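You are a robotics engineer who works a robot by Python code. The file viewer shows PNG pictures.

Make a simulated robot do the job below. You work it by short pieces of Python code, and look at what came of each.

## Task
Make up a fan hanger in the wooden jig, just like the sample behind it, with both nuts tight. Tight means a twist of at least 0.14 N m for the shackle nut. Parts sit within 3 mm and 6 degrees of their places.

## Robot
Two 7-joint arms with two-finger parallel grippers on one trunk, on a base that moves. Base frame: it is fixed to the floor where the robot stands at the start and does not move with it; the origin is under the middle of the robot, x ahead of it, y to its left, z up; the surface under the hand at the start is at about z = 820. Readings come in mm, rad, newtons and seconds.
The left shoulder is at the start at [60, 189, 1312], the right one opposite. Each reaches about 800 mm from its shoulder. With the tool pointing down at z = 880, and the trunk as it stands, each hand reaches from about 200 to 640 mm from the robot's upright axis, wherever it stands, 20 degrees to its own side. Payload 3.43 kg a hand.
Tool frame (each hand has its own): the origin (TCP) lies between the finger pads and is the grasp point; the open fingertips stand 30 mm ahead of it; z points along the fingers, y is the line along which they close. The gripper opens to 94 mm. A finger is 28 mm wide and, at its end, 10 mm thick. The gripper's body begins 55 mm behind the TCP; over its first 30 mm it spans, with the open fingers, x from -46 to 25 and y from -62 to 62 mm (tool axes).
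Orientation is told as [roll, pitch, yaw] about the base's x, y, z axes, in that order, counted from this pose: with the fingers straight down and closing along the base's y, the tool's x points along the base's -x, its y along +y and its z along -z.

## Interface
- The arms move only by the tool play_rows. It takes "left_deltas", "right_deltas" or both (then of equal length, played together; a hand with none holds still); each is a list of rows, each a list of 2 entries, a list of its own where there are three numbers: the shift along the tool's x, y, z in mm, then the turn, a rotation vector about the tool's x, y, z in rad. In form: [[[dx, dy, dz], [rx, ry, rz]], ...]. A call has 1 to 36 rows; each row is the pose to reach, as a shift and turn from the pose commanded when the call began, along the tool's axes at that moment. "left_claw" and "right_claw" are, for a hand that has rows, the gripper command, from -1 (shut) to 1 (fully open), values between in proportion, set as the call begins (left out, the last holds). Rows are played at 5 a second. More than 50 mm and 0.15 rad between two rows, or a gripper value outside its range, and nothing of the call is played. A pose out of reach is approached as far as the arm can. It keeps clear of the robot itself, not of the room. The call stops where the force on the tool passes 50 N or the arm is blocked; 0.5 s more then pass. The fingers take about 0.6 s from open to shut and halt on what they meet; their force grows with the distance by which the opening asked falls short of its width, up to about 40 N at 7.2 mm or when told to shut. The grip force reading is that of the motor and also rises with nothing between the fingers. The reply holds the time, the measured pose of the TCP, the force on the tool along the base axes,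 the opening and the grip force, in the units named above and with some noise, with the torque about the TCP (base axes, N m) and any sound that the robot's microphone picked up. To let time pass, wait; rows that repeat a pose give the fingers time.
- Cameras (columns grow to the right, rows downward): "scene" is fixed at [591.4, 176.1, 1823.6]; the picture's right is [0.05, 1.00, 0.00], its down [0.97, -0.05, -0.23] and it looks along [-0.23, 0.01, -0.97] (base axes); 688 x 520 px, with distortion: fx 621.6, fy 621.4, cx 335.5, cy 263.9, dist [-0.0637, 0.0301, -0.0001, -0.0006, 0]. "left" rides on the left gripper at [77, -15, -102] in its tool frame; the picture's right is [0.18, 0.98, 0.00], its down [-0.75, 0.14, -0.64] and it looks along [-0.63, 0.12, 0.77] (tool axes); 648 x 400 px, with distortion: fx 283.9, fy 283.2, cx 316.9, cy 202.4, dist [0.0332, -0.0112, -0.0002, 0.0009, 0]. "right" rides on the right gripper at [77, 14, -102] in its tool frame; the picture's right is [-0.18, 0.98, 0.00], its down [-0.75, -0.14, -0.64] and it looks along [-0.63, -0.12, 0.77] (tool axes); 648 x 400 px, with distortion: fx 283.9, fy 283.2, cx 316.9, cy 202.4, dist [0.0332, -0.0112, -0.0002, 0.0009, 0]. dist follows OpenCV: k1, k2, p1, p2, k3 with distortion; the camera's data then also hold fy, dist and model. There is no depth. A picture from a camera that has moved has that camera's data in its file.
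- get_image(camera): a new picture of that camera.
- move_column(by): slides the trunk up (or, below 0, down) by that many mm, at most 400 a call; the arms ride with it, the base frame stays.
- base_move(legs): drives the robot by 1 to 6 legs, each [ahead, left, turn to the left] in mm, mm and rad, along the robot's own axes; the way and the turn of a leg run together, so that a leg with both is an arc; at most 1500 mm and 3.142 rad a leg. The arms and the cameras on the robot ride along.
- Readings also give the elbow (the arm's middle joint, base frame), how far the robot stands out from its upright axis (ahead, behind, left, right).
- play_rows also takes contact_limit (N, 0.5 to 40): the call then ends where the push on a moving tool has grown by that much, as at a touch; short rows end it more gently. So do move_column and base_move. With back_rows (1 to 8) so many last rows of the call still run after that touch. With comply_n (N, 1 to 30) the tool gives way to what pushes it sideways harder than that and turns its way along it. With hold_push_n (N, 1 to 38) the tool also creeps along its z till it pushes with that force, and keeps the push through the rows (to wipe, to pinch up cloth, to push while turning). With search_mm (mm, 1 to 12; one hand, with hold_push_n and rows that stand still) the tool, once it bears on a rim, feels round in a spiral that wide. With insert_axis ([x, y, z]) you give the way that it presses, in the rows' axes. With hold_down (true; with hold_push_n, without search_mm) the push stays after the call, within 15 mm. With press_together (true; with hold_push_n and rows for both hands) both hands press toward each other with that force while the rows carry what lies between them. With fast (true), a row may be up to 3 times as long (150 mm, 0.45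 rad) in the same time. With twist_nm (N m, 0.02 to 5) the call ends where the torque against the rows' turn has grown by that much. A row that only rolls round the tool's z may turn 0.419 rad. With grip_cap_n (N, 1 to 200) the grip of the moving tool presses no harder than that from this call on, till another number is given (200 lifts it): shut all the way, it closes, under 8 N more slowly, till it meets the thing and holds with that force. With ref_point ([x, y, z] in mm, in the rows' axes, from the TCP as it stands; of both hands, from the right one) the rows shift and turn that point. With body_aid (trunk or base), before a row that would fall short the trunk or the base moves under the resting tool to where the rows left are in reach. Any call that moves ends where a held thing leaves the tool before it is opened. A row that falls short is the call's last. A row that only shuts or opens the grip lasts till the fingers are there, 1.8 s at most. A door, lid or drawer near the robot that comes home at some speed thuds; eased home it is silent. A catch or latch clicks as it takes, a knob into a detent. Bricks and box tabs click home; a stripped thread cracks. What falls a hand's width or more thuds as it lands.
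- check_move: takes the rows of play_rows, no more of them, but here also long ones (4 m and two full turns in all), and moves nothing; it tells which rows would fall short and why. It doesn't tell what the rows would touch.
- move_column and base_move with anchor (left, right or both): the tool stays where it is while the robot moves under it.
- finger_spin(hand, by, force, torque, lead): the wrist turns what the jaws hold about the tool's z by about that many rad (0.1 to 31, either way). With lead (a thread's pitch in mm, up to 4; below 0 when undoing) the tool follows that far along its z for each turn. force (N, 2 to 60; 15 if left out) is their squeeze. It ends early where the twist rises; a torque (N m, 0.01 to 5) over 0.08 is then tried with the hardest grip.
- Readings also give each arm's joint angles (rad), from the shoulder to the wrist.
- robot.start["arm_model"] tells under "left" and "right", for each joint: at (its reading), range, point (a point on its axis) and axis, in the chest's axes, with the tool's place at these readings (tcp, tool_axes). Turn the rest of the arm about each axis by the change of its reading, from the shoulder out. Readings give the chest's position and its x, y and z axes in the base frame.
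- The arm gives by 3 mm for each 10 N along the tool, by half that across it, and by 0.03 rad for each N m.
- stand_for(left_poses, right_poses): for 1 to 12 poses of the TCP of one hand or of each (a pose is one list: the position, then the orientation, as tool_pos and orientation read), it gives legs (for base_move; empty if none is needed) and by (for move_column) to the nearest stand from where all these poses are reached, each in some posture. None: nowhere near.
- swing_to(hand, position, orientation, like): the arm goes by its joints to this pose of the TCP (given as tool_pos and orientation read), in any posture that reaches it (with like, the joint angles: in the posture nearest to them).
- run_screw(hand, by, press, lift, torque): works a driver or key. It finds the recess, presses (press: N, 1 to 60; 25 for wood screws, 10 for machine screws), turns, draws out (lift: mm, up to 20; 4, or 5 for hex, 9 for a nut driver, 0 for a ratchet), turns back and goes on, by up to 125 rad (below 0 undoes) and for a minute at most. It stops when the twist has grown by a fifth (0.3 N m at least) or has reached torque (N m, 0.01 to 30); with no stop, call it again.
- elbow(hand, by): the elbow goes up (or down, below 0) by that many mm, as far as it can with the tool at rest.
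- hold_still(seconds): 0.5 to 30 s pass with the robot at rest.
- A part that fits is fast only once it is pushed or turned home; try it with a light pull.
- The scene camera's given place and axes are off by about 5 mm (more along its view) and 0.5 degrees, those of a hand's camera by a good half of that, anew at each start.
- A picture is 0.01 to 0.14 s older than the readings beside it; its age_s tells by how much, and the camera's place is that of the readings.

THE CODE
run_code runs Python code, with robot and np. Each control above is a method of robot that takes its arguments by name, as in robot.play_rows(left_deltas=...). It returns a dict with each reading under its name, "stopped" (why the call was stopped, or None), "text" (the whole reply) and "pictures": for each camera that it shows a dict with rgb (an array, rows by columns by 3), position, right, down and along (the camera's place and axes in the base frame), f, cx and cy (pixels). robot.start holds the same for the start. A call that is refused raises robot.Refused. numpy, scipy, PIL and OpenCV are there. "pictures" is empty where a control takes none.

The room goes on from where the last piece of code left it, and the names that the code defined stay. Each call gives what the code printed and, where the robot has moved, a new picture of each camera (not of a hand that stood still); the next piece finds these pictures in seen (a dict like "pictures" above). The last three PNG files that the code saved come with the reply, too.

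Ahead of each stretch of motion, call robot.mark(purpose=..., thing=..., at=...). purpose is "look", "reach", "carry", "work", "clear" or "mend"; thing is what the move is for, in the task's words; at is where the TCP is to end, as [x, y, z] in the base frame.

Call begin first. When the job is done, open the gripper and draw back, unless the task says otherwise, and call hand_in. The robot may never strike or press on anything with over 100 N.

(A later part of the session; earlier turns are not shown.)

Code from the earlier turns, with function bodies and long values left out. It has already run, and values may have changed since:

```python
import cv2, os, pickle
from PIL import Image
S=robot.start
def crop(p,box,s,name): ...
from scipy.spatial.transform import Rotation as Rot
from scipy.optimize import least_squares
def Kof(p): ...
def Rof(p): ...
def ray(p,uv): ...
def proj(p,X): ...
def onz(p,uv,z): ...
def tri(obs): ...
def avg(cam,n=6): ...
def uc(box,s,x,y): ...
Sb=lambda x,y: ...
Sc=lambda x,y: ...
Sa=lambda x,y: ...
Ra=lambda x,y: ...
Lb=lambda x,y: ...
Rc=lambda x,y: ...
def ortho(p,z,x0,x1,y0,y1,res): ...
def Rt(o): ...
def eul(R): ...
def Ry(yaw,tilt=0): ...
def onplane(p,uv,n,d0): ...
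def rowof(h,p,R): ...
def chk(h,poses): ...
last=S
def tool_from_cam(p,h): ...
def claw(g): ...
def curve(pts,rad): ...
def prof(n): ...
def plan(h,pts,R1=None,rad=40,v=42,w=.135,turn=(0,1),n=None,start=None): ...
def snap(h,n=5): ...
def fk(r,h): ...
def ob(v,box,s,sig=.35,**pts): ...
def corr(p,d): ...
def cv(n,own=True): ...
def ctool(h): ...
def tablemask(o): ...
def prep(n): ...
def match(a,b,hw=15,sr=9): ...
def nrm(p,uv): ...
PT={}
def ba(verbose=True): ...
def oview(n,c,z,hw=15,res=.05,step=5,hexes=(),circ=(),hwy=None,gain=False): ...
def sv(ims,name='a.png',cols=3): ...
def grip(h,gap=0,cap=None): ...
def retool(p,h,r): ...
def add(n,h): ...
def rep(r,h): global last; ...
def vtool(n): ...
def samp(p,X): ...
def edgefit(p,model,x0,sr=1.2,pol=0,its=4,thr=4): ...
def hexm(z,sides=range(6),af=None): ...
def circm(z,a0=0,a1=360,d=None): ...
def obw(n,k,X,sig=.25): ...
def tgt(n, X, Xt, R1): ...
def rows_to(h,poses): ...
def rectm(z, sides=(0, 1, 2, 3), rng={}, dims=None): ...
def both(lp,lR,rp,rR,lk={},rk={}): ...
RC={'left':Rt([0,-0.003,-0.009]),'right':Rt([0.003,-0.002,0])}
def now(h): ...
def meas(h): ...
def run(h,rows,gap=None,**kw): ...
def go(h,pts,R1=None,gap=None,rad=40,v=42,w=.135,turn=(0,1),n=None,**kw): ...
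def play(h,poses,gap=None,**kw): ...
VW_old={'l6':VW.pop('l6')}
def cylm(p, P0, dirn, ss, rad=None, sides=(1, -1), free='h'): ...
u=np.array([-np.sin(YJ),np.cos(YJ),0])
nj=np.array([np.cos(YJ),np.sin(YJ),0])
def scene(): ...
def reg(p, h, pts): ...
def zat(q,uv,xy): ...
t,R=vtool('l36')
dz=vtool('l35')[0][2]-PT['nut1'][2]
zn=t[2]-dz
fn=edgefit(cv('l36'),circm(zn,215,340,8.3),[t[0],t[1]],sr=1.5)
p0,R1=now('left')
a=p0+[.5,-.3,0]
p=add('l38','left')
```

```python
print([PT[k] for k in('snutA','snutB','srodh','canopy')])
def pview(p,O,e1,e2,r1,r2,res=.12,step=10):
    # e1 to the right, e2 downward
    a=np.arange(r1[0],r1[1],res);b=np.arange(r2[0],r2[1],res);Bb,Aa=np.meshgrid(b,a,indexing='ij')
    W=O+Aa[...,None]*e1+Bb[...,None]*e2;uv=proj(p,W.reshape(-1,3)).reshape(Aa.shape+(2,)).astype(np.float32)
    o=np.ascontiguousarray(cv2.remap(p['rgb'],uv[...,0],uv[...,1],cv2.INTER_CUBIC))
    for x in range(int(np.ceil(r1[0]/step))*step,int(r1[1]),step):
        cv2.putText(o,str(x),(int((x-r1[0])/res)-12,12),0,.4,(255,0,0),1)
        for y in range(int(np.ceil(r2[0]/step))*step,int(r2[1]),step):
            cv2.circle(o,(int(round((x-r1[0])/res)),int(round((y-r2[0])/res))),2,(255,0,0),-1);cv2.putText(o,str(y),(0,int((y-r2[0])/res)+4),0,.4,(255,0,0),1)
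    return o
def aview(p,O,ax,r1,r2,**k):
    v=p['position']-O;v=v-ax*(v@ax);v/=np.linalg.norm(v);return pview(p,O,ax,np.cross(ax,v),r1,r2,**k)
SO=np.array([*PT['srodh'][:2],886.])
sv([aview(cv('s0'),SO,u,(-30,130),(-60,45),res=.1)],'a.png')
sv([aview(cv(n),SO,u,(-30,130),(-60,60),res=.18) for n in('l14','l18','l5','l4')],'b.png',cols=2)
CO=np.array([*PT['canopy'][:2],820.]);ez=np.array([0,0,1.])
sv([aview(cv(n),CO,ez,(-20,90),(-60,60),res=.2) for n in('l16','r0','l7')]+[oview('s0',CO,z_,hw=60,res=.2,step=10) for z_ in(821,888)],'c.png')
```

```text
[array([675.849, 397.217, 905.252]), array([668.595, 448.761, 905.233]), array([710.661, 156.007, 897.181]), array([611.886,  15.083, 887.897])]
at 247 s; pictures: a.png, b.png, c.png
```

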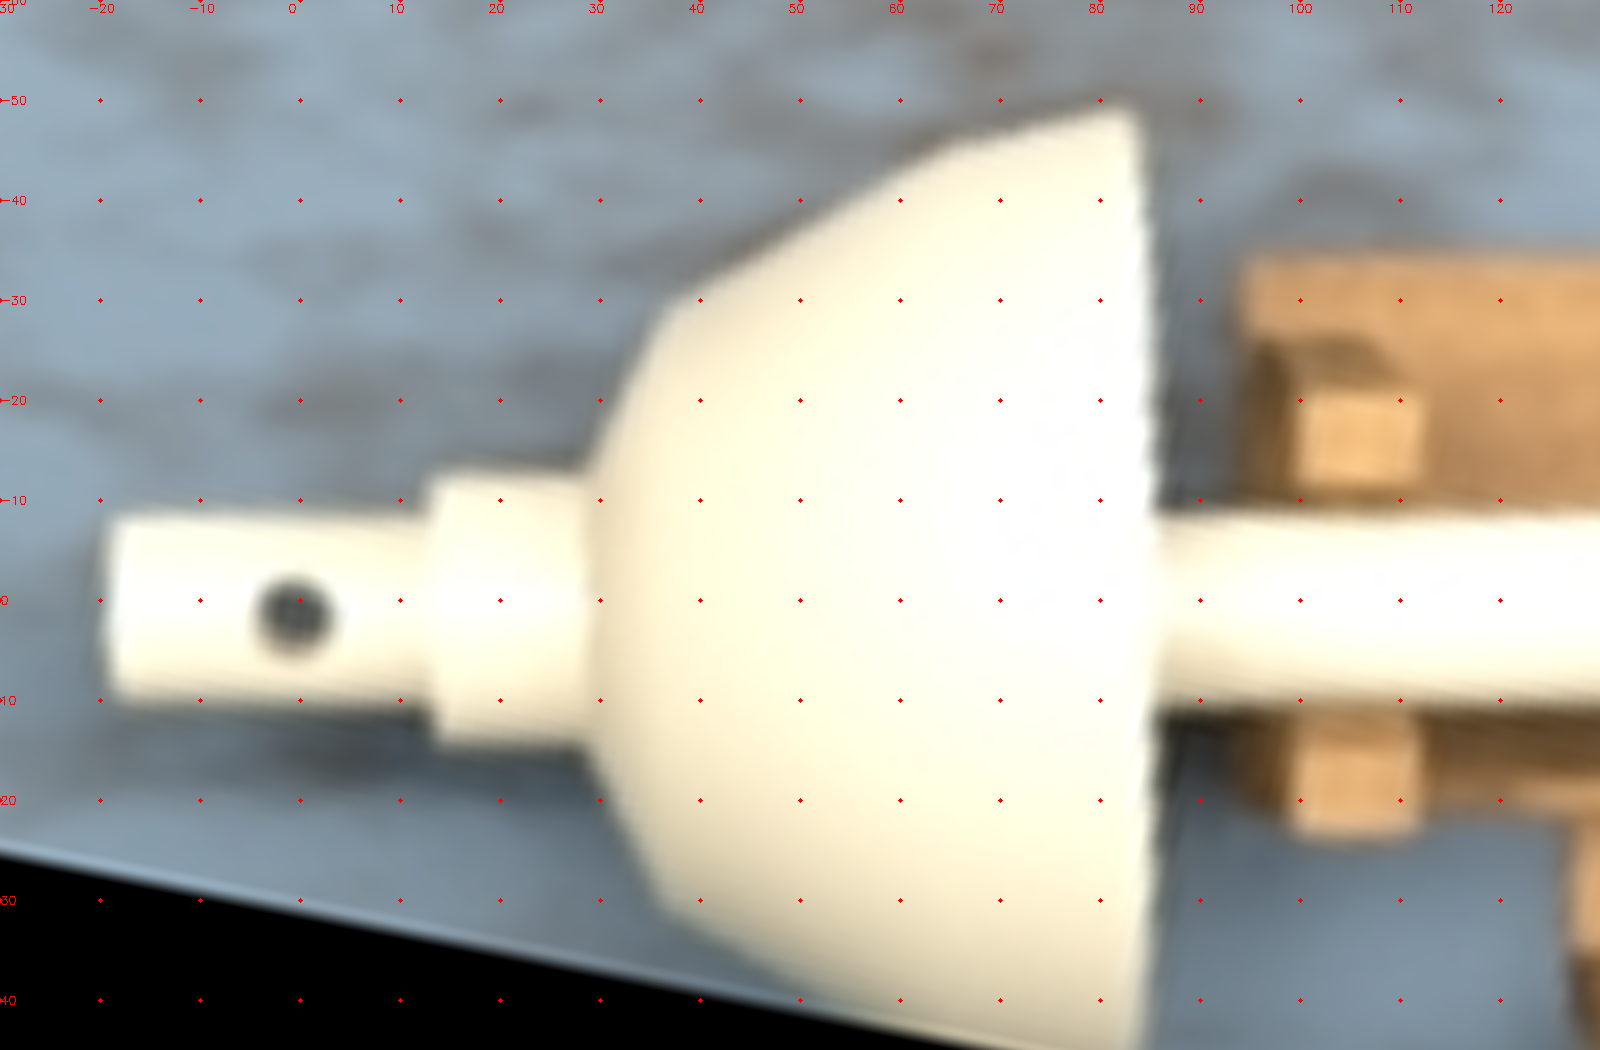

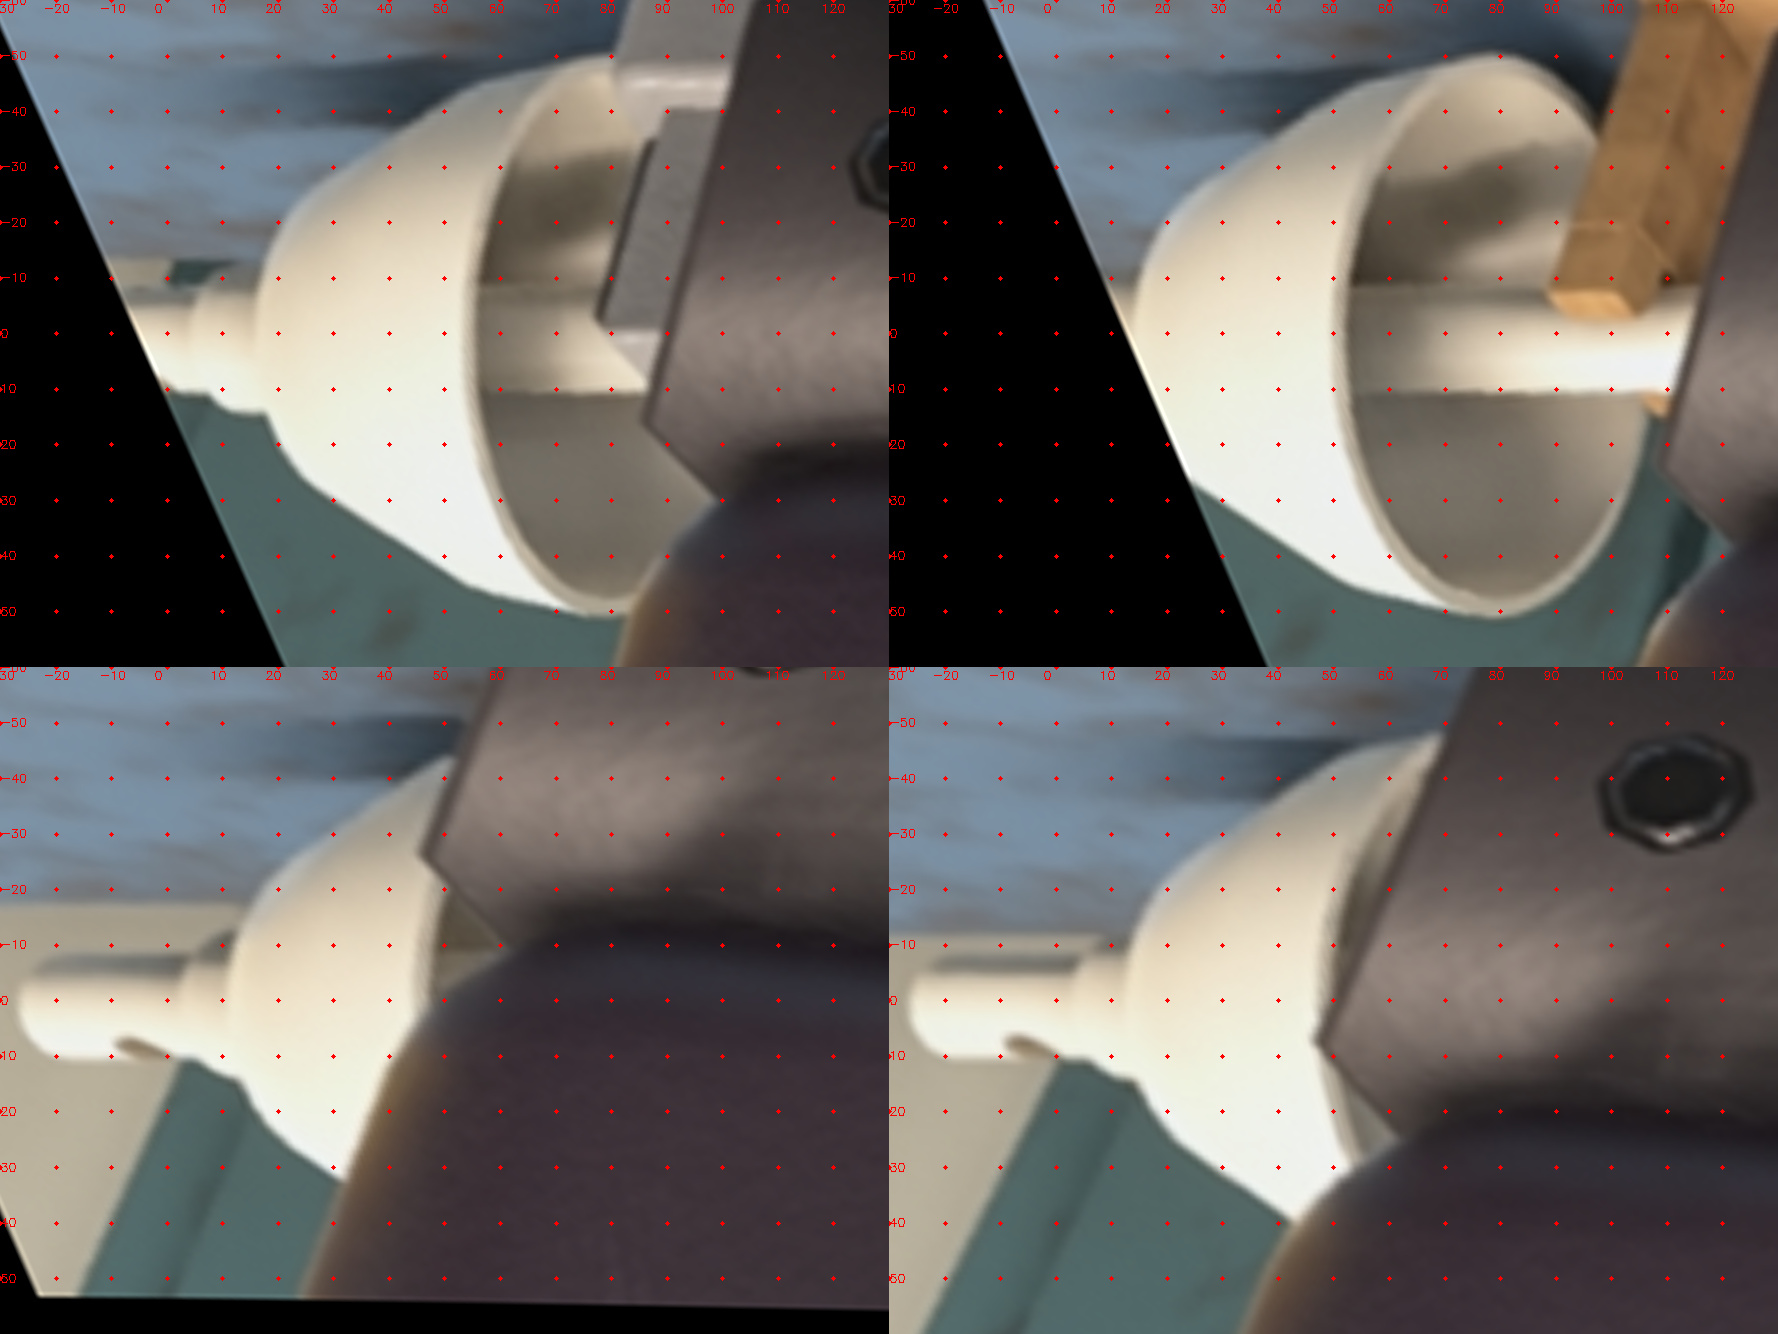

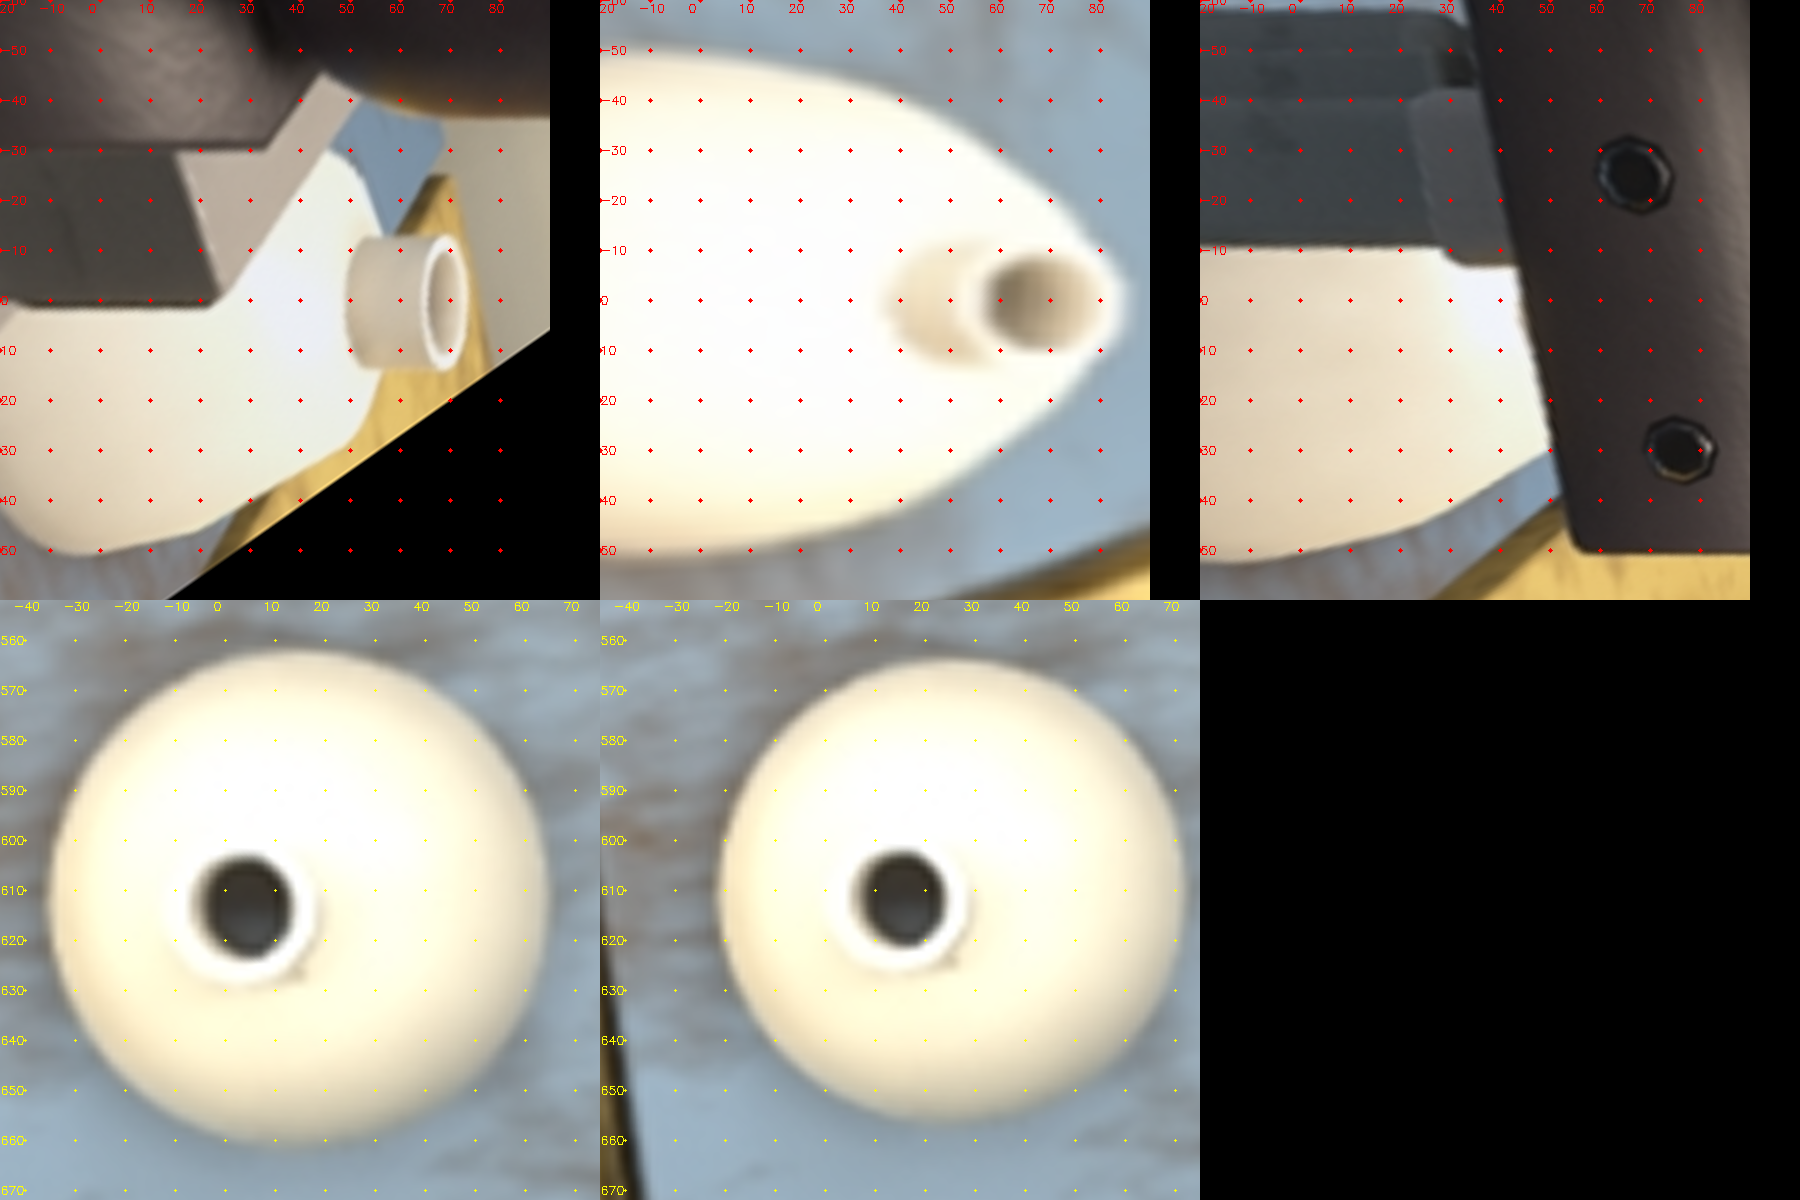

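```python
s3=scene()
A0=np.array([463.7,365.6,885.8])
f=edgefit(s3,cylm(s3,A0-262*u,u,np.r_[np.linspace(4,105,25),np.linspace(140,225,20)]),[0,0,9.5],sr=2.5);print(f)
print(edgefit(s3,circm(894.7),[*(A0-244*u)[:2],8.5],sr=2.5),A0-244*u,A0-262*u)
print('l33',edgefit(cv('l33'),cylm(cv('l33'),A0-262*u,u,np.r_[np.linspace(4,100,25)],sides=(1,-1),free='v'),[0,0,9.5],sr=2.5))
print('l34',edgefit(cv('l34'),cylm(cv('l34'),A0-262*u,u,np.r_[np.linspace(20,90,25)],sides=(1,-1),free='v'),[0,0,9.5],sr=2.5))
print('canopy',edgefit(s3,circm(821),[612,15,100],sr=3),edgefit(cv('r0'),circm(821,110,250,100),[612,15],sr=3))
sv([aview(s3,A0-244*u,u,(-30,130),(-30,30),res=.12),aview(cv('l33'),A0-244*u,u,(-30,130),(-30,30),res=.12)],'a.png',cols=1)
crop(VW_old['l37'][1],(500,240,648,380),7,'b.png')
def Rpick(psi,th):
    e=np.array([np.cos(psi),np.sin(psi),0]);z=np.sin(th)*e-np.cos(th)*ez;x=-np.cos(th)*e-np.sin(th)*ez;return np.c_[x,np.cross(z,x),z]
def Rplace(th):
    z=np.cos(th)*u-np.sin(th)*ez;x=np.sin(th)*u+np.cos(th)*ez;return np.c_[x,np.cross(z,x),z]
NT=np.array([611.6,14.8,890]);RE=A0-262*u
for thd in(25,30,35):
  for psid in(0,20):
    th=np.radians(thd);Rp=Rpick(np.radians(psid),th);Rq=Rplace(th);loc=np.array([7,0,30])-11*np.array([np.sin(th),0,np.cos(th)])
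    gp=NT-Rp@loc
    print(thd,psid,chk('right',[(gp+[-20,0,60],Rp),(gp,Rp),(gp+[-20,0,70],Rp),(RE-110*u-Rq@loc+[0,0,20],Rq),(RE-80*u-Rq@loc,Rq),(RE+32*u-Rq@loc,Rq)]))
```

```text
(array([ 0.355, -0.291,  9.382]), 0.16, 90, 90)
(array([499.746, 124.275,   7.521]), 0.19, 40, 40) [499.344 124.218 885.8  ] [501.974 106.411 885.8  ]
l33 (array([-0.683,  0.183,  9.268]), 0.35, 45, 50)
l34 (array([-0.165,  0.419,  9.474]), 0.85, 41, 50)
canopy (array([611.751,  14.734,  99.403]), 0.51, 39, 40) (array([611.405,  14.681]), 0.16, 40, 40)
25 0 right hand would fall short: row 4, 5, 6 (row 4: joint 6 at its end (1 is at the shoulder); short by 65.0 mm and 1.326 rad; the last pose is in reach with the trunk moved by -100.0 mm; with body_aid the robot looks for a place from which the rows are in reach)
25 20 right hand would fall short: row 4, 5, 6 (row 4: joint 6 at its end (1 is at the shoulder); short by 70.0 mm and 1.571 rad; the last pose is in reach with the trunk moved by -100.0 mm; with body_aid the robot looks for a place from which the rows are in reach)
30 0 right hand would fall short: row 4, 5, 6 (row 4: joint 6 at its end (1 is at the shoulder); short by 55.0 mm and 1.169 rad; the last pose is in reach with the trunk moved by -200.0 mm; with body_aid the robot looks for a place from which the rows are in reach)
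30 20 right hand would fall short: row 4, 5, 6 (row 4: joint 6 at its end (1 is at the shoulder); short by 58.0 mm and 1.379 rad; the last pose is in reach with the trunk moved by -200.0 mm; with body_aid the robot looks for a place from which the rows are in reach)
35 0 right hand would fall short: row 4, 5, 6 (row 4: joint 6 at its end (1 is at the shoulder); short by 46.0 mm and 1.012 rad; the last pose is in reach with the trunk moved by -150.0 mm; with body_aid the robot looks for a place from which the rows are in reach)
35 20 right hand would fall short: row 4, 5, 6 (row 4: joint 6 at its end (1 is at the shoulder); short by 49.0 mm and 1.222 rad; the last pose is in reach with the trunk moved by -150.0 mm; with body_aid the robot looks for a place from which the rows are in reach)
at 247 s; pictures: scene, a.png, b.png
```

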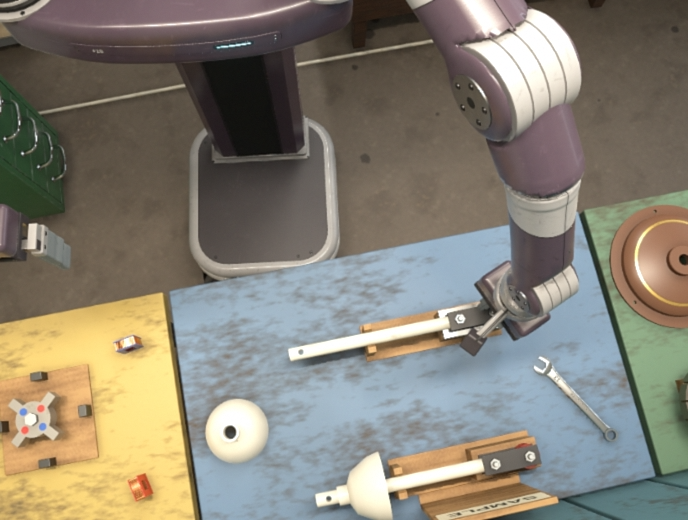

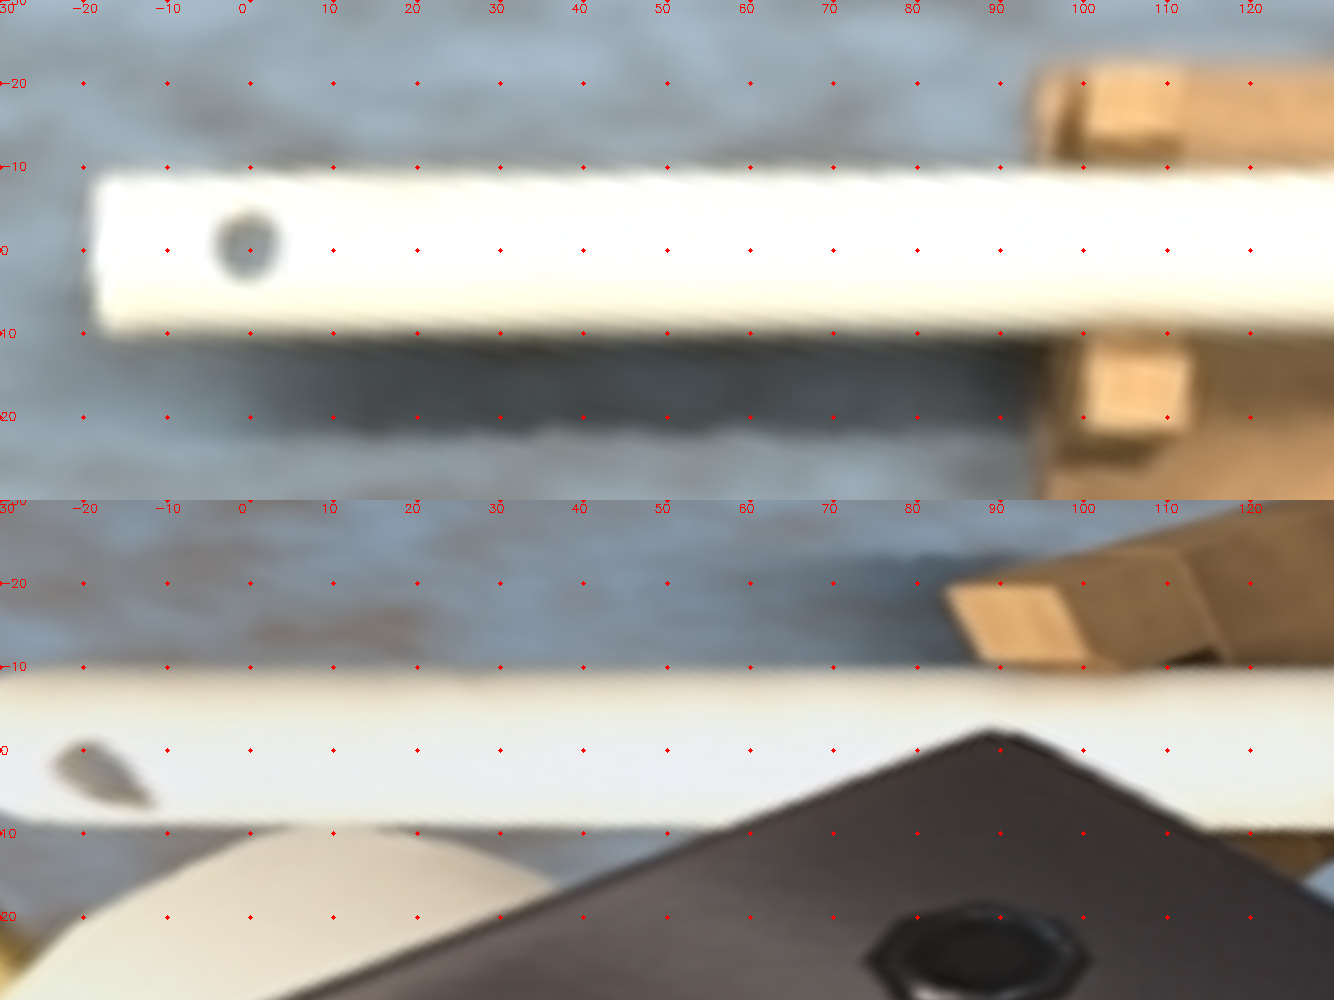

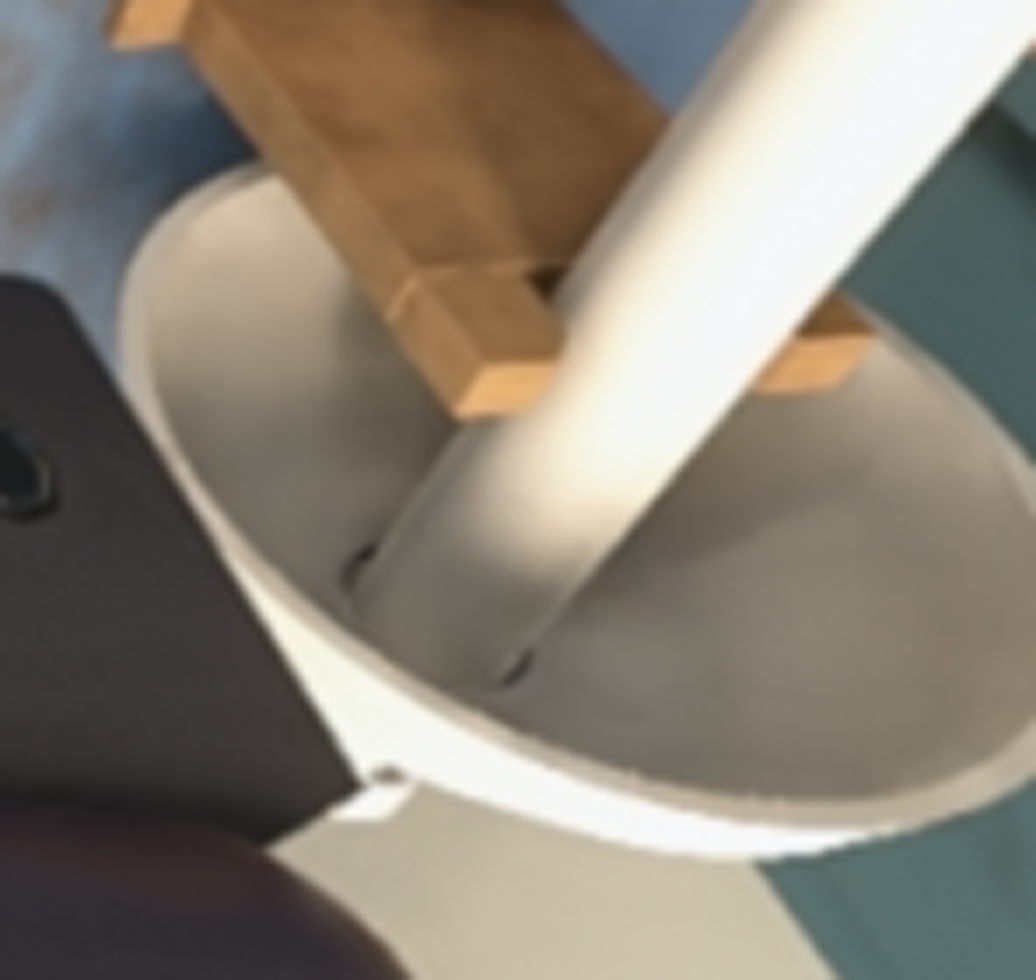

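```python
def fkq(q,h):
    m=S['arm_model'][h];R=np.eye(3);t=np.zeros(3)
    for a0,pt,ax,a in zip(m['at'],m['point'],m['axis'],q):
        Q=Rot.from_rotvec(np.array(ax)/np.linalg.norm(ax)*(a-a0)).as_matrix();pt=np.array(pt);t=t+R@(pt-Q@pt);R=R@Q
    C=np.array(last['chest axes']).T
    return np.array(last['chest position'])+C@(R@np.array(m['tcp'])+t),C@R@np.array(m['tool_axes']).T
def ik(p,R,q0,h='right'):
    def f(q):
        a,b=fkq(q,h);return np.r_[a-p,300*Rot.from_matrix(b.T@R).as_rotvec(),30*(q[2]-.55*q[1]),3*(q-q0)]
    s=least_squares(f,q0);return s.x,np.abs(s.fun[:6]).max()
def slerp(Ra_,Rb_,t): return Ra_@Rot.from_rotvec(t*Rot.from_matrix(Ra_.T@Rb_).as_rotvec()).as_matrix()
SH=np.array(last['chest position'])+[58.5,-190.7,0];az=lambda p:np.arctan2(p[1]-SH[1],p[0]-SH[0])
for thd in(40,45):
    th=np.radians(thd);Rp=Rpick(az(NT),th);Rq=Rplace(th);av=np.array([np.sin(th),0,np.cos(th)]);loc=np.array([9,0,30])-11.5*av;gp=NT-Rp@loc
    p0=now('right')[0];ps=[]
    for t_ in np.linspace(.2,1,5): pp=p0+(gp+[-20,-7,60]-p0)*t_;ps.append((pp,Rpick(az(pp),th*t_)))
    ps+=[(gp,Rp),(gp+[0,0,45],Rp)]
    for t_ in np.linspace(.1,1,10): Rr=slerp(Rp,Rq,t_);ps.append(((NT+[0,0,45])*(1-t_)+(RE-90*u+[0,0,15])*t_-Rr@loc,Rr))
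    ps+=[(RE+s_*u-Rq@loc,Rq) for s_ in(-80,-20,32)]
    print(thd,chk('right',ps));q=np.array(last['right_joint angles'])
    for pp,Rr in ps: q,e=ik(pp,Rr,q);print(q.round(2),round(e,1))
```

```text
40 right hand would fall short: row 13, 14, 15, 16, 17, 18, 19, 20 (row 13: joint 6 at its end (1 is at the shoulder); short by 5.0 mm and 0.122 rad; the last pose is in reach with the trunk moved by -150.0 mm; with body_aid the robot looks for a place from which the rows are in reach)
[-0.1   0.46  0.26  1.99 -0.    0.29  0.  ] 0.0
[-0.18  0.58  0.32  1.89 -0.01  0.08  0.01] 0.0
[-0.25  0.7   0.39  1.73  0.01 -0.1  -0.01] 0.0
[-0.31  0.84  0.46  1.52  0.   -0.24 -0.  ] 0.0
[-0.36  1.    0.55  1.22  0.   -0.33 -0.  ] 0.0
[-0.36  1.2   0.66  0.81  0.   -0.23 -0.  ] 0.0
[-0.36  1.07  0.59  1.02  0.   -0.25 -0.  ] 0.0
[-0.35  1.07  0.58  1.   -0.3  -0.1   0.48] 0.3
[-0.33  1.09  0.53  1.01 -1.89 -0.09  2.25] 1.7
[-0.31  1.08  0.59  0.88 -2.48 -0.26  3.02] 0.2
[-0.28  1.11  0.61  0.78 -2.52 -0.42  3.22] 0.0
[-0.25  1.14  0.63  0.68 -2.49 -0.57  3.37] 0.0
[-0.21  1.19  0.65  0.57 -2.44 -0.72  3.51] 0.0
[-0.18  1.24  0.68  0.46 -2.38 -0.85  3.64] 0.0
[-0.14  1.3   0.71  0.33 -2.32 -0.97  3.78] 0.0
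[-0.1   1.37  0.75  0.21 -2.24 -1.07  3.91] 0.1
[-0.07  1.44  0.79  0.11 -2.15 -1.15  4.05] 0.1
[-0.09  1.54  0.77 -0.02 -2.16 -1.16  4.1 ] 1.1
[-0.22  1.55  0.76 -0.03 -2.1  -1.09  4.16] 1.1
[-0.32  1.57  0.71 -0.01 -2.06 -1.02  4.21] 2.0
45 right hand would fall short: row 14, 15, 16, 17, 18, 19, 20 (row 14: joint 6 at its end (1 is at the shoulder); short by 4.0 mm and 0.105 rad; the last pose is in reach with the trunk moved by -100.0 mm; with body_aid the robot looks for a place from which the rows are in reach)
[-0.1   0.46  0.25  2.01 -0.    0.26  0.  ] 0.0
[-0.18  0.57  0.32  1.92 -0.03  0.02  0.03] 0.1
[-0.25  0.71  0.39  1.78  0.   -0.2  -0.  ] 0.0
[-0.31  0.85  0.47  1.57  0.   -0.37 -0.  ] 0.0
[-0.36  1.02  0.56  1.27  0.   -0.49 -0.  ] 0.0
[-0.36  1.21  0.66  0.86  0.   -0.38 -0.  ] 0.0
[-0.36  1.08  0.6   1.08  0.   -0.4  -0.  ] 0.0
[-0.36  1.06  0.58  1.07 -0.03 -0.25  0.23] 0.0
[-0.35  1.06  0.57  1.04 -0.4  -0.11  0.78] 0.3
[-0.33  1.07  0.53  1.03 -1.81 -0.11  2.36] 1.2
[-0.31  1.07  0.58  0.92 -2.38 -0.26  3.1 ] 0.2
[-0.28  1.1   0.6   0.83 -2.43 -0.41  3.33] 0.0
[-0.24  1.13  0.62  0.74 -2.42 -0.56  3.49] 0.0
[-0.21  1.17  0.64  0.65 -2.38 -0.7   3.63] 0.0
[-0.17  1.22  0.67  0.55 -2.32 -0.83  3.76] 0.0
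[-0.13  1.28  0.7   0.45 -2.25 -0.94  3.88] 0.0
[-0.1   1.33  0.73  0.37 -2.17 -1.03  4.  ] 0.0
[-0.12  1.42  0.77  0.17 -2.2  -1.06  4.08] 0.1
[-0.24  1.45  0.79  0.07 -2.16 -1.01  4.18] 0.1
[-0.35  1.52  0.76 -0.01 -2.15 -0.97  4.29] 1.0
at 247 s; pictures: scene
```

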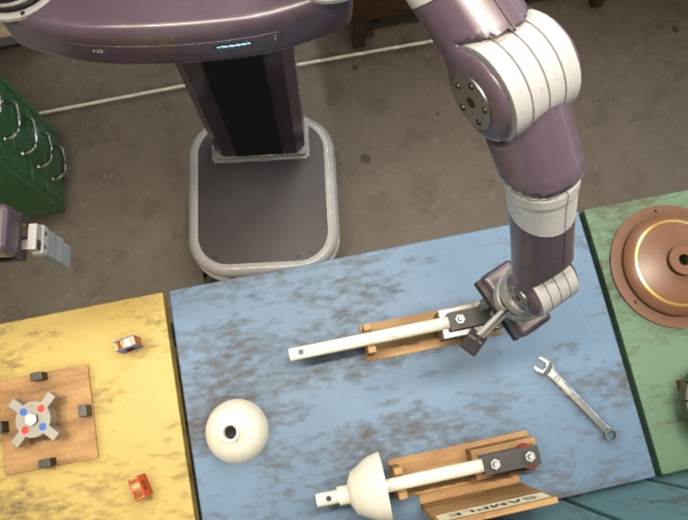

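```python
def Rplace(th,ph):
    w_=np.sin(ph)*ez-np.cos(ph)*nj;z=np.cos(th)*u-np.sin(th)*w_;x=np.sin(th)*u+np.cos(th)*w_;return np.c_[x,np.cross(z,x),z]
for thd,phd in((35,40),(40,40),(40,50),(45,45),(45,55)):
    th=np.radians(thd);Rp=Rpick(az(NT),th);Rq=Rplace(th,np.radians(phd));av=np.array([np.sin(th),0,np.cos(th)]);loc=np.array([9,0,30])-11.5*av;gp=NT-Rp@loc
    p0=now('right')[0];ps=[]
    for t_ in np.linspace(.2,1,5): pp=p0+(gp+[-20,-7,60]-p0)*t_;ps.append((pp,Rpick(az(pp),th*t_)))
    ps+=[(gp,Rp),(gp+[0,0,45],Rp)]
    for t_ in np.linspace(.1,1,10): Rr=slerp(Rp,Rq,t_);ps.append(((NT+[0,0,45])*(1-t_)+(RE-90*u+[0,0,15])*t_-Rr@loc,Rr))
    ps+=[(RE+s_*u-Rq@loc,Rq) for s_ in(-80,-20,32)]
    print(thd,phd,chk('right',ps));q=np.array([-.2,1,.55,1,1.5,.7,.3])
    for pp,Rr in ps[:6:-1]:
        q,e=ik(pp,Rr,q)
        if (thd,phd)==(40,40) or any(pp is x[0] for x in ps[-4:]): print('  ',q.round(2),round(e,1))
    print('  lowest body corner',min((RE-Rq@loc+Rq@[x,y,-55])[2] for x in(-46,25) for y in(-62,62))-820)
```

```text
35 40 right hand would fall short: row 13, 14, 15, 16, 17, 18, 19, 20 (row 13: joint 6 at its end (1 is at the shoulder); short by 4.0 mm and 0.07 rad; another posture of the arm reaches the last pose; with body_aid the robot looks for a place from which the rows are in reach)
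   [-0.34  1.43  0.79  0.56  2.1   0.99 -0.64] 0.1
   [-0.2   1.42  0.78  0.62  1.98  1.04 -0.65] 0.0
   [-0.05  1.42  0.78  0.61  1.82  1.09 -0.63] 0.0
   [-0.02  1.37  0.75  0.72  1.81  1.1  -0.66] 0.0
  lowest body corner 20.683966630155396
40 40 right hand would fall short: row 15, 16, 17, 18, 19, 20 (row 15: joint 6 at its end (1 is at the shoulder); short by 12.0 mm and 0.209 rad; another posture of the arm reaches the last pose; with body_aid the robot looks for a place from which the rows are in reach)
   [-0.37  1.37  0.76  0.73  2.25  0.96 -0.76] 0.1
   [-0.24  1.36  0.75  0.79  2.13  1.01 -0.78] 0.0
   [-0.08  1.36  0.75  0.8   1.96  1.04 -0.76] 0.0
   [-0.05  1.31  0.72  0.9   1.95  1.06 -0.78] 0.0
   [-0.07  1.26  0.69  0.94  1.92  0.96 -0.89] 0.0
   [-0.09  1.22  0.67  0.97  1.9   0.86 -1.  ] 0.0
   [-0.12  1.18  0.65  1.    1.9   0.76 -1.11] 0.0
   [-0.15  1.14  0.63  1.03  1.91  0.65 -1.24] 0.0
   [-0.18  1.11  0.61  1.05  1.94  0.55 -1.38] 0.0
   [-0.22  1.09  0.6   1.06  2.01  0.45 -1.56] 0.0
   [-0.25  1.08  0.59  1.06  2.14  0.36 -1.8 ] 0.0
   [-0.29  1.07  0.59  1.05  2.36  0.28 -2.13] 0.1
   [-0.32  1.07  0.59  1.04  2.72  0.24 -2.61] 0.1
  lowest body corner 26.342983767942997
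40 50 right hand would fall short: row 15, 16, 17, 18, 19, 20 (row 15: joint 6 at its end (1 is at the shoulder); short by 10.0 mm and 0.175 rad; another posture of the arm reaches the last pose; with body_aid the robot looks for a place from which the rows are in reach)
   [-0.36  1.34  0.74  0.74  2.09  0.86 -0.5 ] 0.1
   [-0.23  1.32  0.73  0.8   1.98  0.92 -0.53] 0.0
   [-0.08  1.32  0.73  0.8   1.83  0.96 -0.51] 0.0
   [-0.05  1.28  0.7   0.9   1.81  0.97 -0.53] 0.0
  lowest body corner 35.52617281661276
45 45 right hand would fall short: row 16, 17, 18, 19, 20 (row 16: joint 6 at its end (1 is at the shoulder); short by 9.0 mm and 0.157 rad; another posture of the arm reaches the last pose; with body_aid the robot looks for a place from which the rows are in reach)
   [-0.41  1.3   0.72  0.87  2.33  0.87 -0.75] 0.1
   [-0.27  1.29  0.71  0.94  2.21  0.92 -0.77] 0.0
   [-0.11  1.29  0.71  0.96  2.05  0.95 -0.76] 0.0
   [-0.08  1.24  0.68  1.04  2.03  0.96 -0.78] 0.0
  lowest body corner 36.959379566433995
45 55 right hand would fall short: row 16, 17, 18, 19 (row 16: joint 6 at its end (1 is at the shoulder); short by 4.0 mm and 0.087 rad; another posture of the arm reaches the last pose; with body_aid the robot looks for a place from which the rows are in reach)
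   [-0.4   1.27  0.7   0.85  2.12  0.76 -0.45] 0.1
   [-0.27  1.26  0.69  0.92  2.02  0.81 -0.48] 0.0
   [-0.11  1.26  0.69  0.93  1.87  0.85 -0.48] 0.0
   [-0.09  1.21  0.67  1.01  1.85  0.86 -0.49] 0.0
  lowest body corner 47.61509990642219
at 247 s; pictures: scene
```

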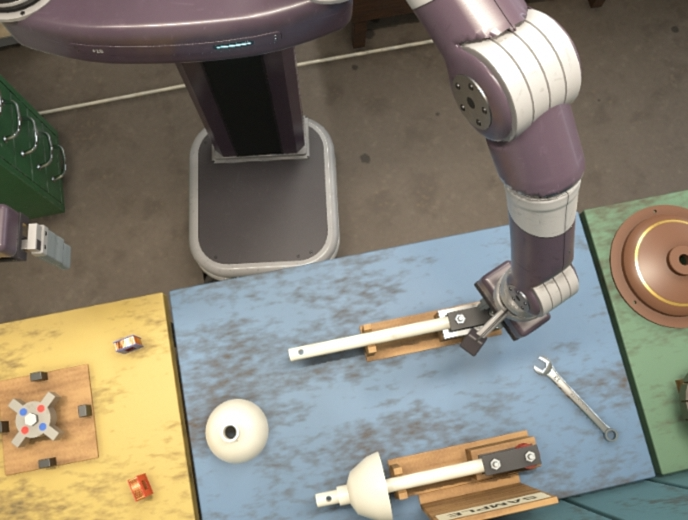

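```python
th=np.radians(43);ph=np.radians(44);Rp=Rpick(az(NT),th);Rq=Rplace(th,ph);av=np.array([np.sin(th),0,np.cos(th)]);loc=np.array([9,0,30])-11.5*av;gp=NT-Rp@loc
pre=gp-45*Rp[:,2]+[0,0,25]
q1,e=ik(pre,Rp,np.array([-.36,1,.55,1.3,0,-.45,0]));q0=np.array(last['right_joint angles']);print(q1,e,gp,pre)
path=np.array([fkq(q0+(q1-q0)*t_,'right')[0] for t_ in np.linspace(0,1,8)]);print(path.round(0))
robot.mark(purpose='clear',thing='second nut',at=[400,450,1050])
p0=now('left')[0]
go('left',[[p0[0],p0[1],1000],[400,450,1050]],None,rad=35)
if path[:,2].min()>pre[2]-5:
    robot.mark(purpose='reach',thing='canopy',at=gp.tolist())
    rep(robot.swing_to(hand='right',position=pre.tolist(),orientation=eul(Rp).tolist(),like=q1.tolist()),'right');RC['right']=Rp;print(last['right_joint angles'],eul(Rp))
    p=add('r2','right');crop(p,(0,0,648,300),2.7,'a.png')
```

```text
[-0.355  1.005  0.552  1.296  0.001 -0.462 -0.002] 0.0005896838697857729 [598.589   9.973 906.579] [569.816  -0.703 964.49 ]
[[ 395. -193. 1152.]
 [ 438. -173. 1125.]
 [ 476. -150. 1097.]
 [ 508. -123. 1069.]
 [ 534.  -94. 1042.]
 [ 553.  -63. 1015.]
 [ 565.  -32.  989.]
 [ 570.   -1.  964.]]
t 248.4 stopped: None | [400.1, 450.3, 1051.0] [0.003, 0.003, 2.096] F [-1.4, -0.1, -0.5] T [0.0, -0.01, -0.04] gap 21.3 grip 0.0 chest [1.7, 1.1, 1311.1]
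{"left joints allow a turn about the tool's z of": [4.363, -1.571]}
t 250.6 stopped: None | [570.1, -1.2, 963.8] [0.001, -0.75, 0.354] F [0.0, 0.4, -0.4] T [0.03, -0.01, -0.03] gap 94.0 grip 0.0 chest [3.1, 1.3, 1308.3]
[-0.351, 1.0, 0.527, 1.335, -0.007, -0.475, 0.003] [ 0.    -0.75   0.355]
at 251 s; pictures: scene, right, left, a.png
```

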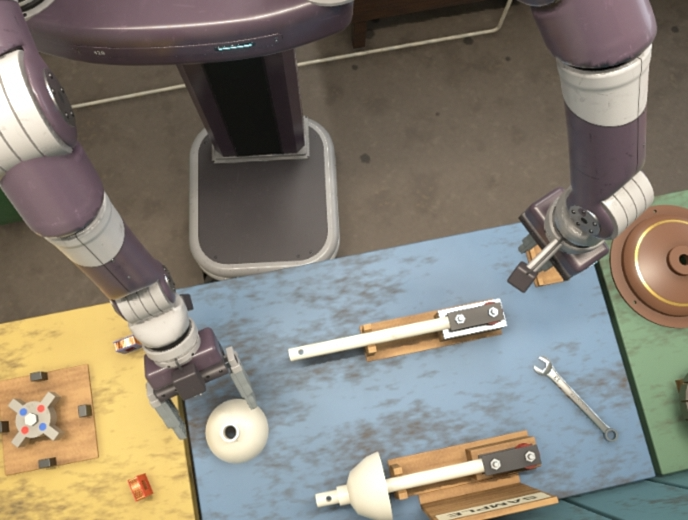

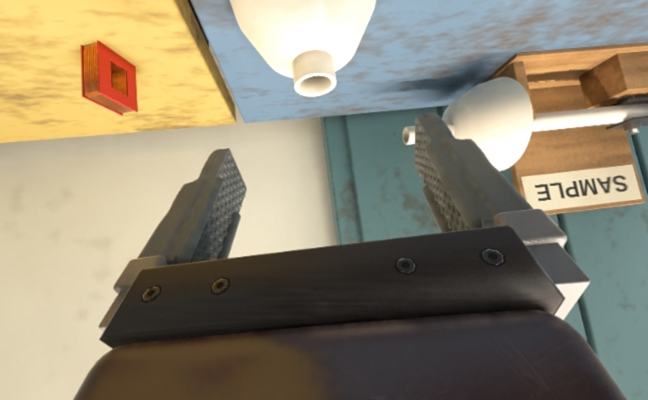

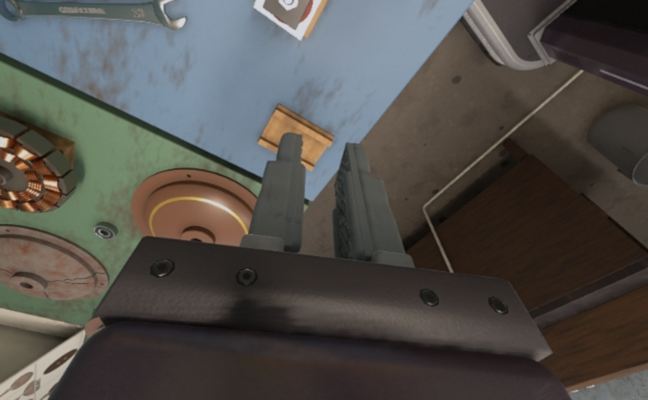

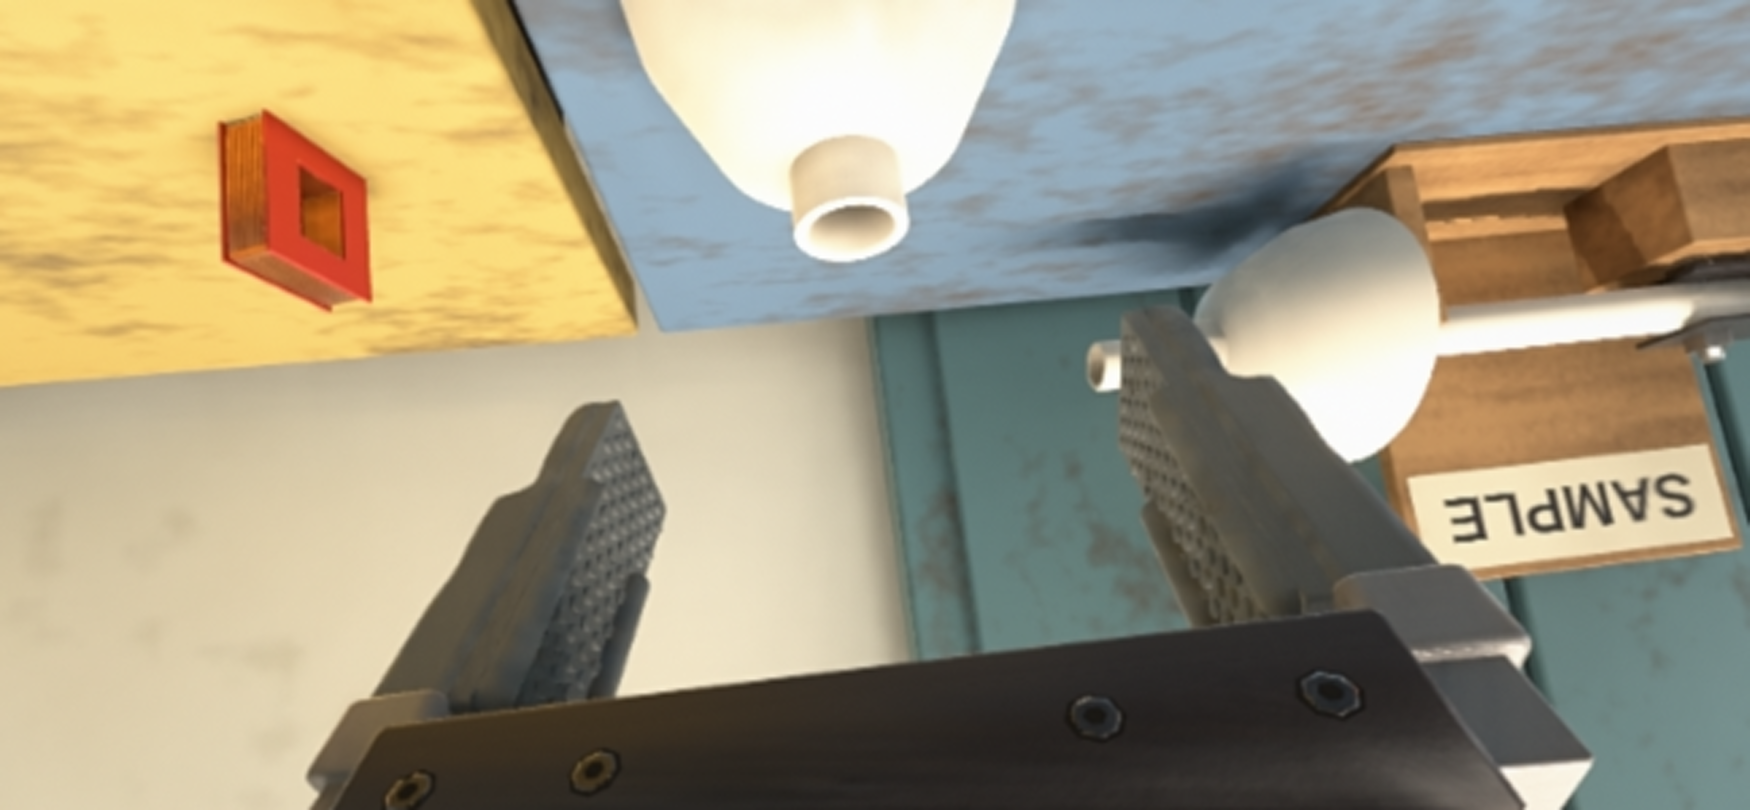

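```python
crop(p,(190,135,270,215),10,'a.png');crop(p,(390,95,470,175),10,'b.png');crop(p,(275,35,355,110),10,'c.png')
sv([np.array(Image.open(n)) for n in('a.png','b.png','c.png')],'d.png');[os.remove(n) for n in('a.png','b.png','c.png')]
ps=[(gp,Rp),(gp+[0,0,45],Rp)]
for t_ in np.linspace(.1,1,10): Rr=slerp(Rp,Rq,t_);ps.append(((NT+[0,0,45])*(1-t_)+(RE-90*u+[0,0,15])*t_-Rr@loc,Rr))
ps+=[(RE+s_*u-Rq@loc,Rq) for s_ in(-80,-20,32)]
print(chk('right',ps));q=np.array(last['right_joint angles'])
for pp,Rr in ps: q,e=ik(pp,Rr,q);print(q.round(2),round(e,1))
print(onz(cv('r2'),uc((0,0),2.7,851,229),890))
```

```text
right hand would fall short: row 1, 2, 3, 4, 5, 6, 7, 8, 9, 10, 11, 12, 13, 14, 15 (row 1: the arm is stretched; short by 211.0 mm and 0.471 rad; no clear posture reaches the last pose from here; it does with the base 300.0 mm ahead and 0.0 to the left and the trunk moved by -150.0; with body_aid the robot looks for a place from which the rows are in reach)
[-0.36  1.2   0.65  0.87  0.   -0.33 -0.  ] 0.0
[-0.36  1.07  0.59  1.08  0.   -0.34 -0.  ] 0.0
[-0.33  1.06  0.58  1.1  -0.26 -0.32  0.39] 0.1
[-0.3   1.06  0.58  1.11 -0.55 -0.33  0.8 ] 0.1
[-0.27  1.06  0.58  1.12 -0.78 -0.38  1.16] 0.1
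[-0.24  1.07  0.59  1.12 -0.95 -0.45  1.44] 0.0
[-0.2   1.09  0.6   1.11 -1.06 -0.53  1.67] 0.0
[-0.17  1.11  0.61  1.1  -1.12 -0.62  1.85] 0.0
[-0.14  1.14  0.63  1.09 -1.16 -0.71  2.  ] 0.0
[-0.11  1.18  0.65  1.07 -1.17 -0.81  2.14] 0.0
[-0.09  1.21  0.67  1.04 -1.17 -0.9   2.26] 0.0
[-0.07  1.26  0.69  1.01 -1.15 -0.99  2.38] 0.0
[-0.1   1.3   0.72  0.92 -1.14 -0.98  2.39] 0.0
[-0.26  1.3   0.72  0.91 -0.97 -0.95  2.38] 0.0
[-0.4   1.32  0.72  0.85 -0.85 -0.9   2.4 ] 0.0
[608.043  13.031 890.   ]
at 251 s; pictures: scene
```

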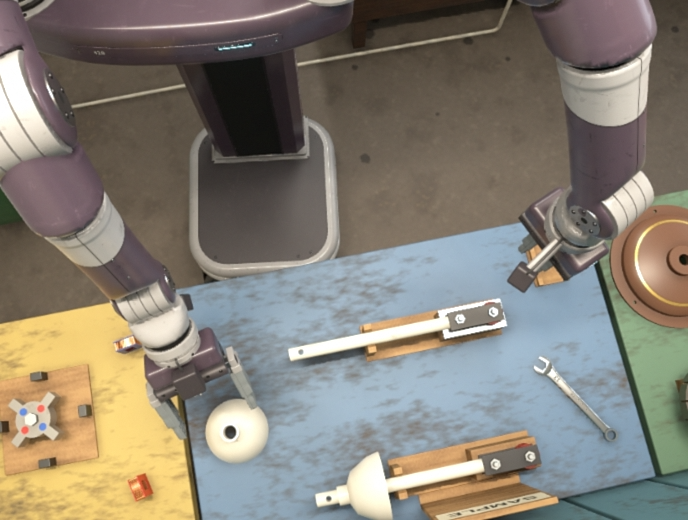

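```python
def chk(h,poses): return robot.check_move(**{h+'_deltas':rows_to(h,poses)})['text']
print(chk('right',ps))
def cr(p,box,s): return cv2.resize(np.ascontiguousarray(p['rgb'][box[1]:box[3],box[0]:box[2]]),None,fx=s,fy=s,interpolation=cv2.INTER_CUBIC)
sv([cr(p,(195,135,255,215),10),cr(p,(395,95,455,175),10),cr(p,(285,35,345,115),10)],'a.png')
```

```text
every row is in reach
at 251 s; pictures: scene, a.png
```

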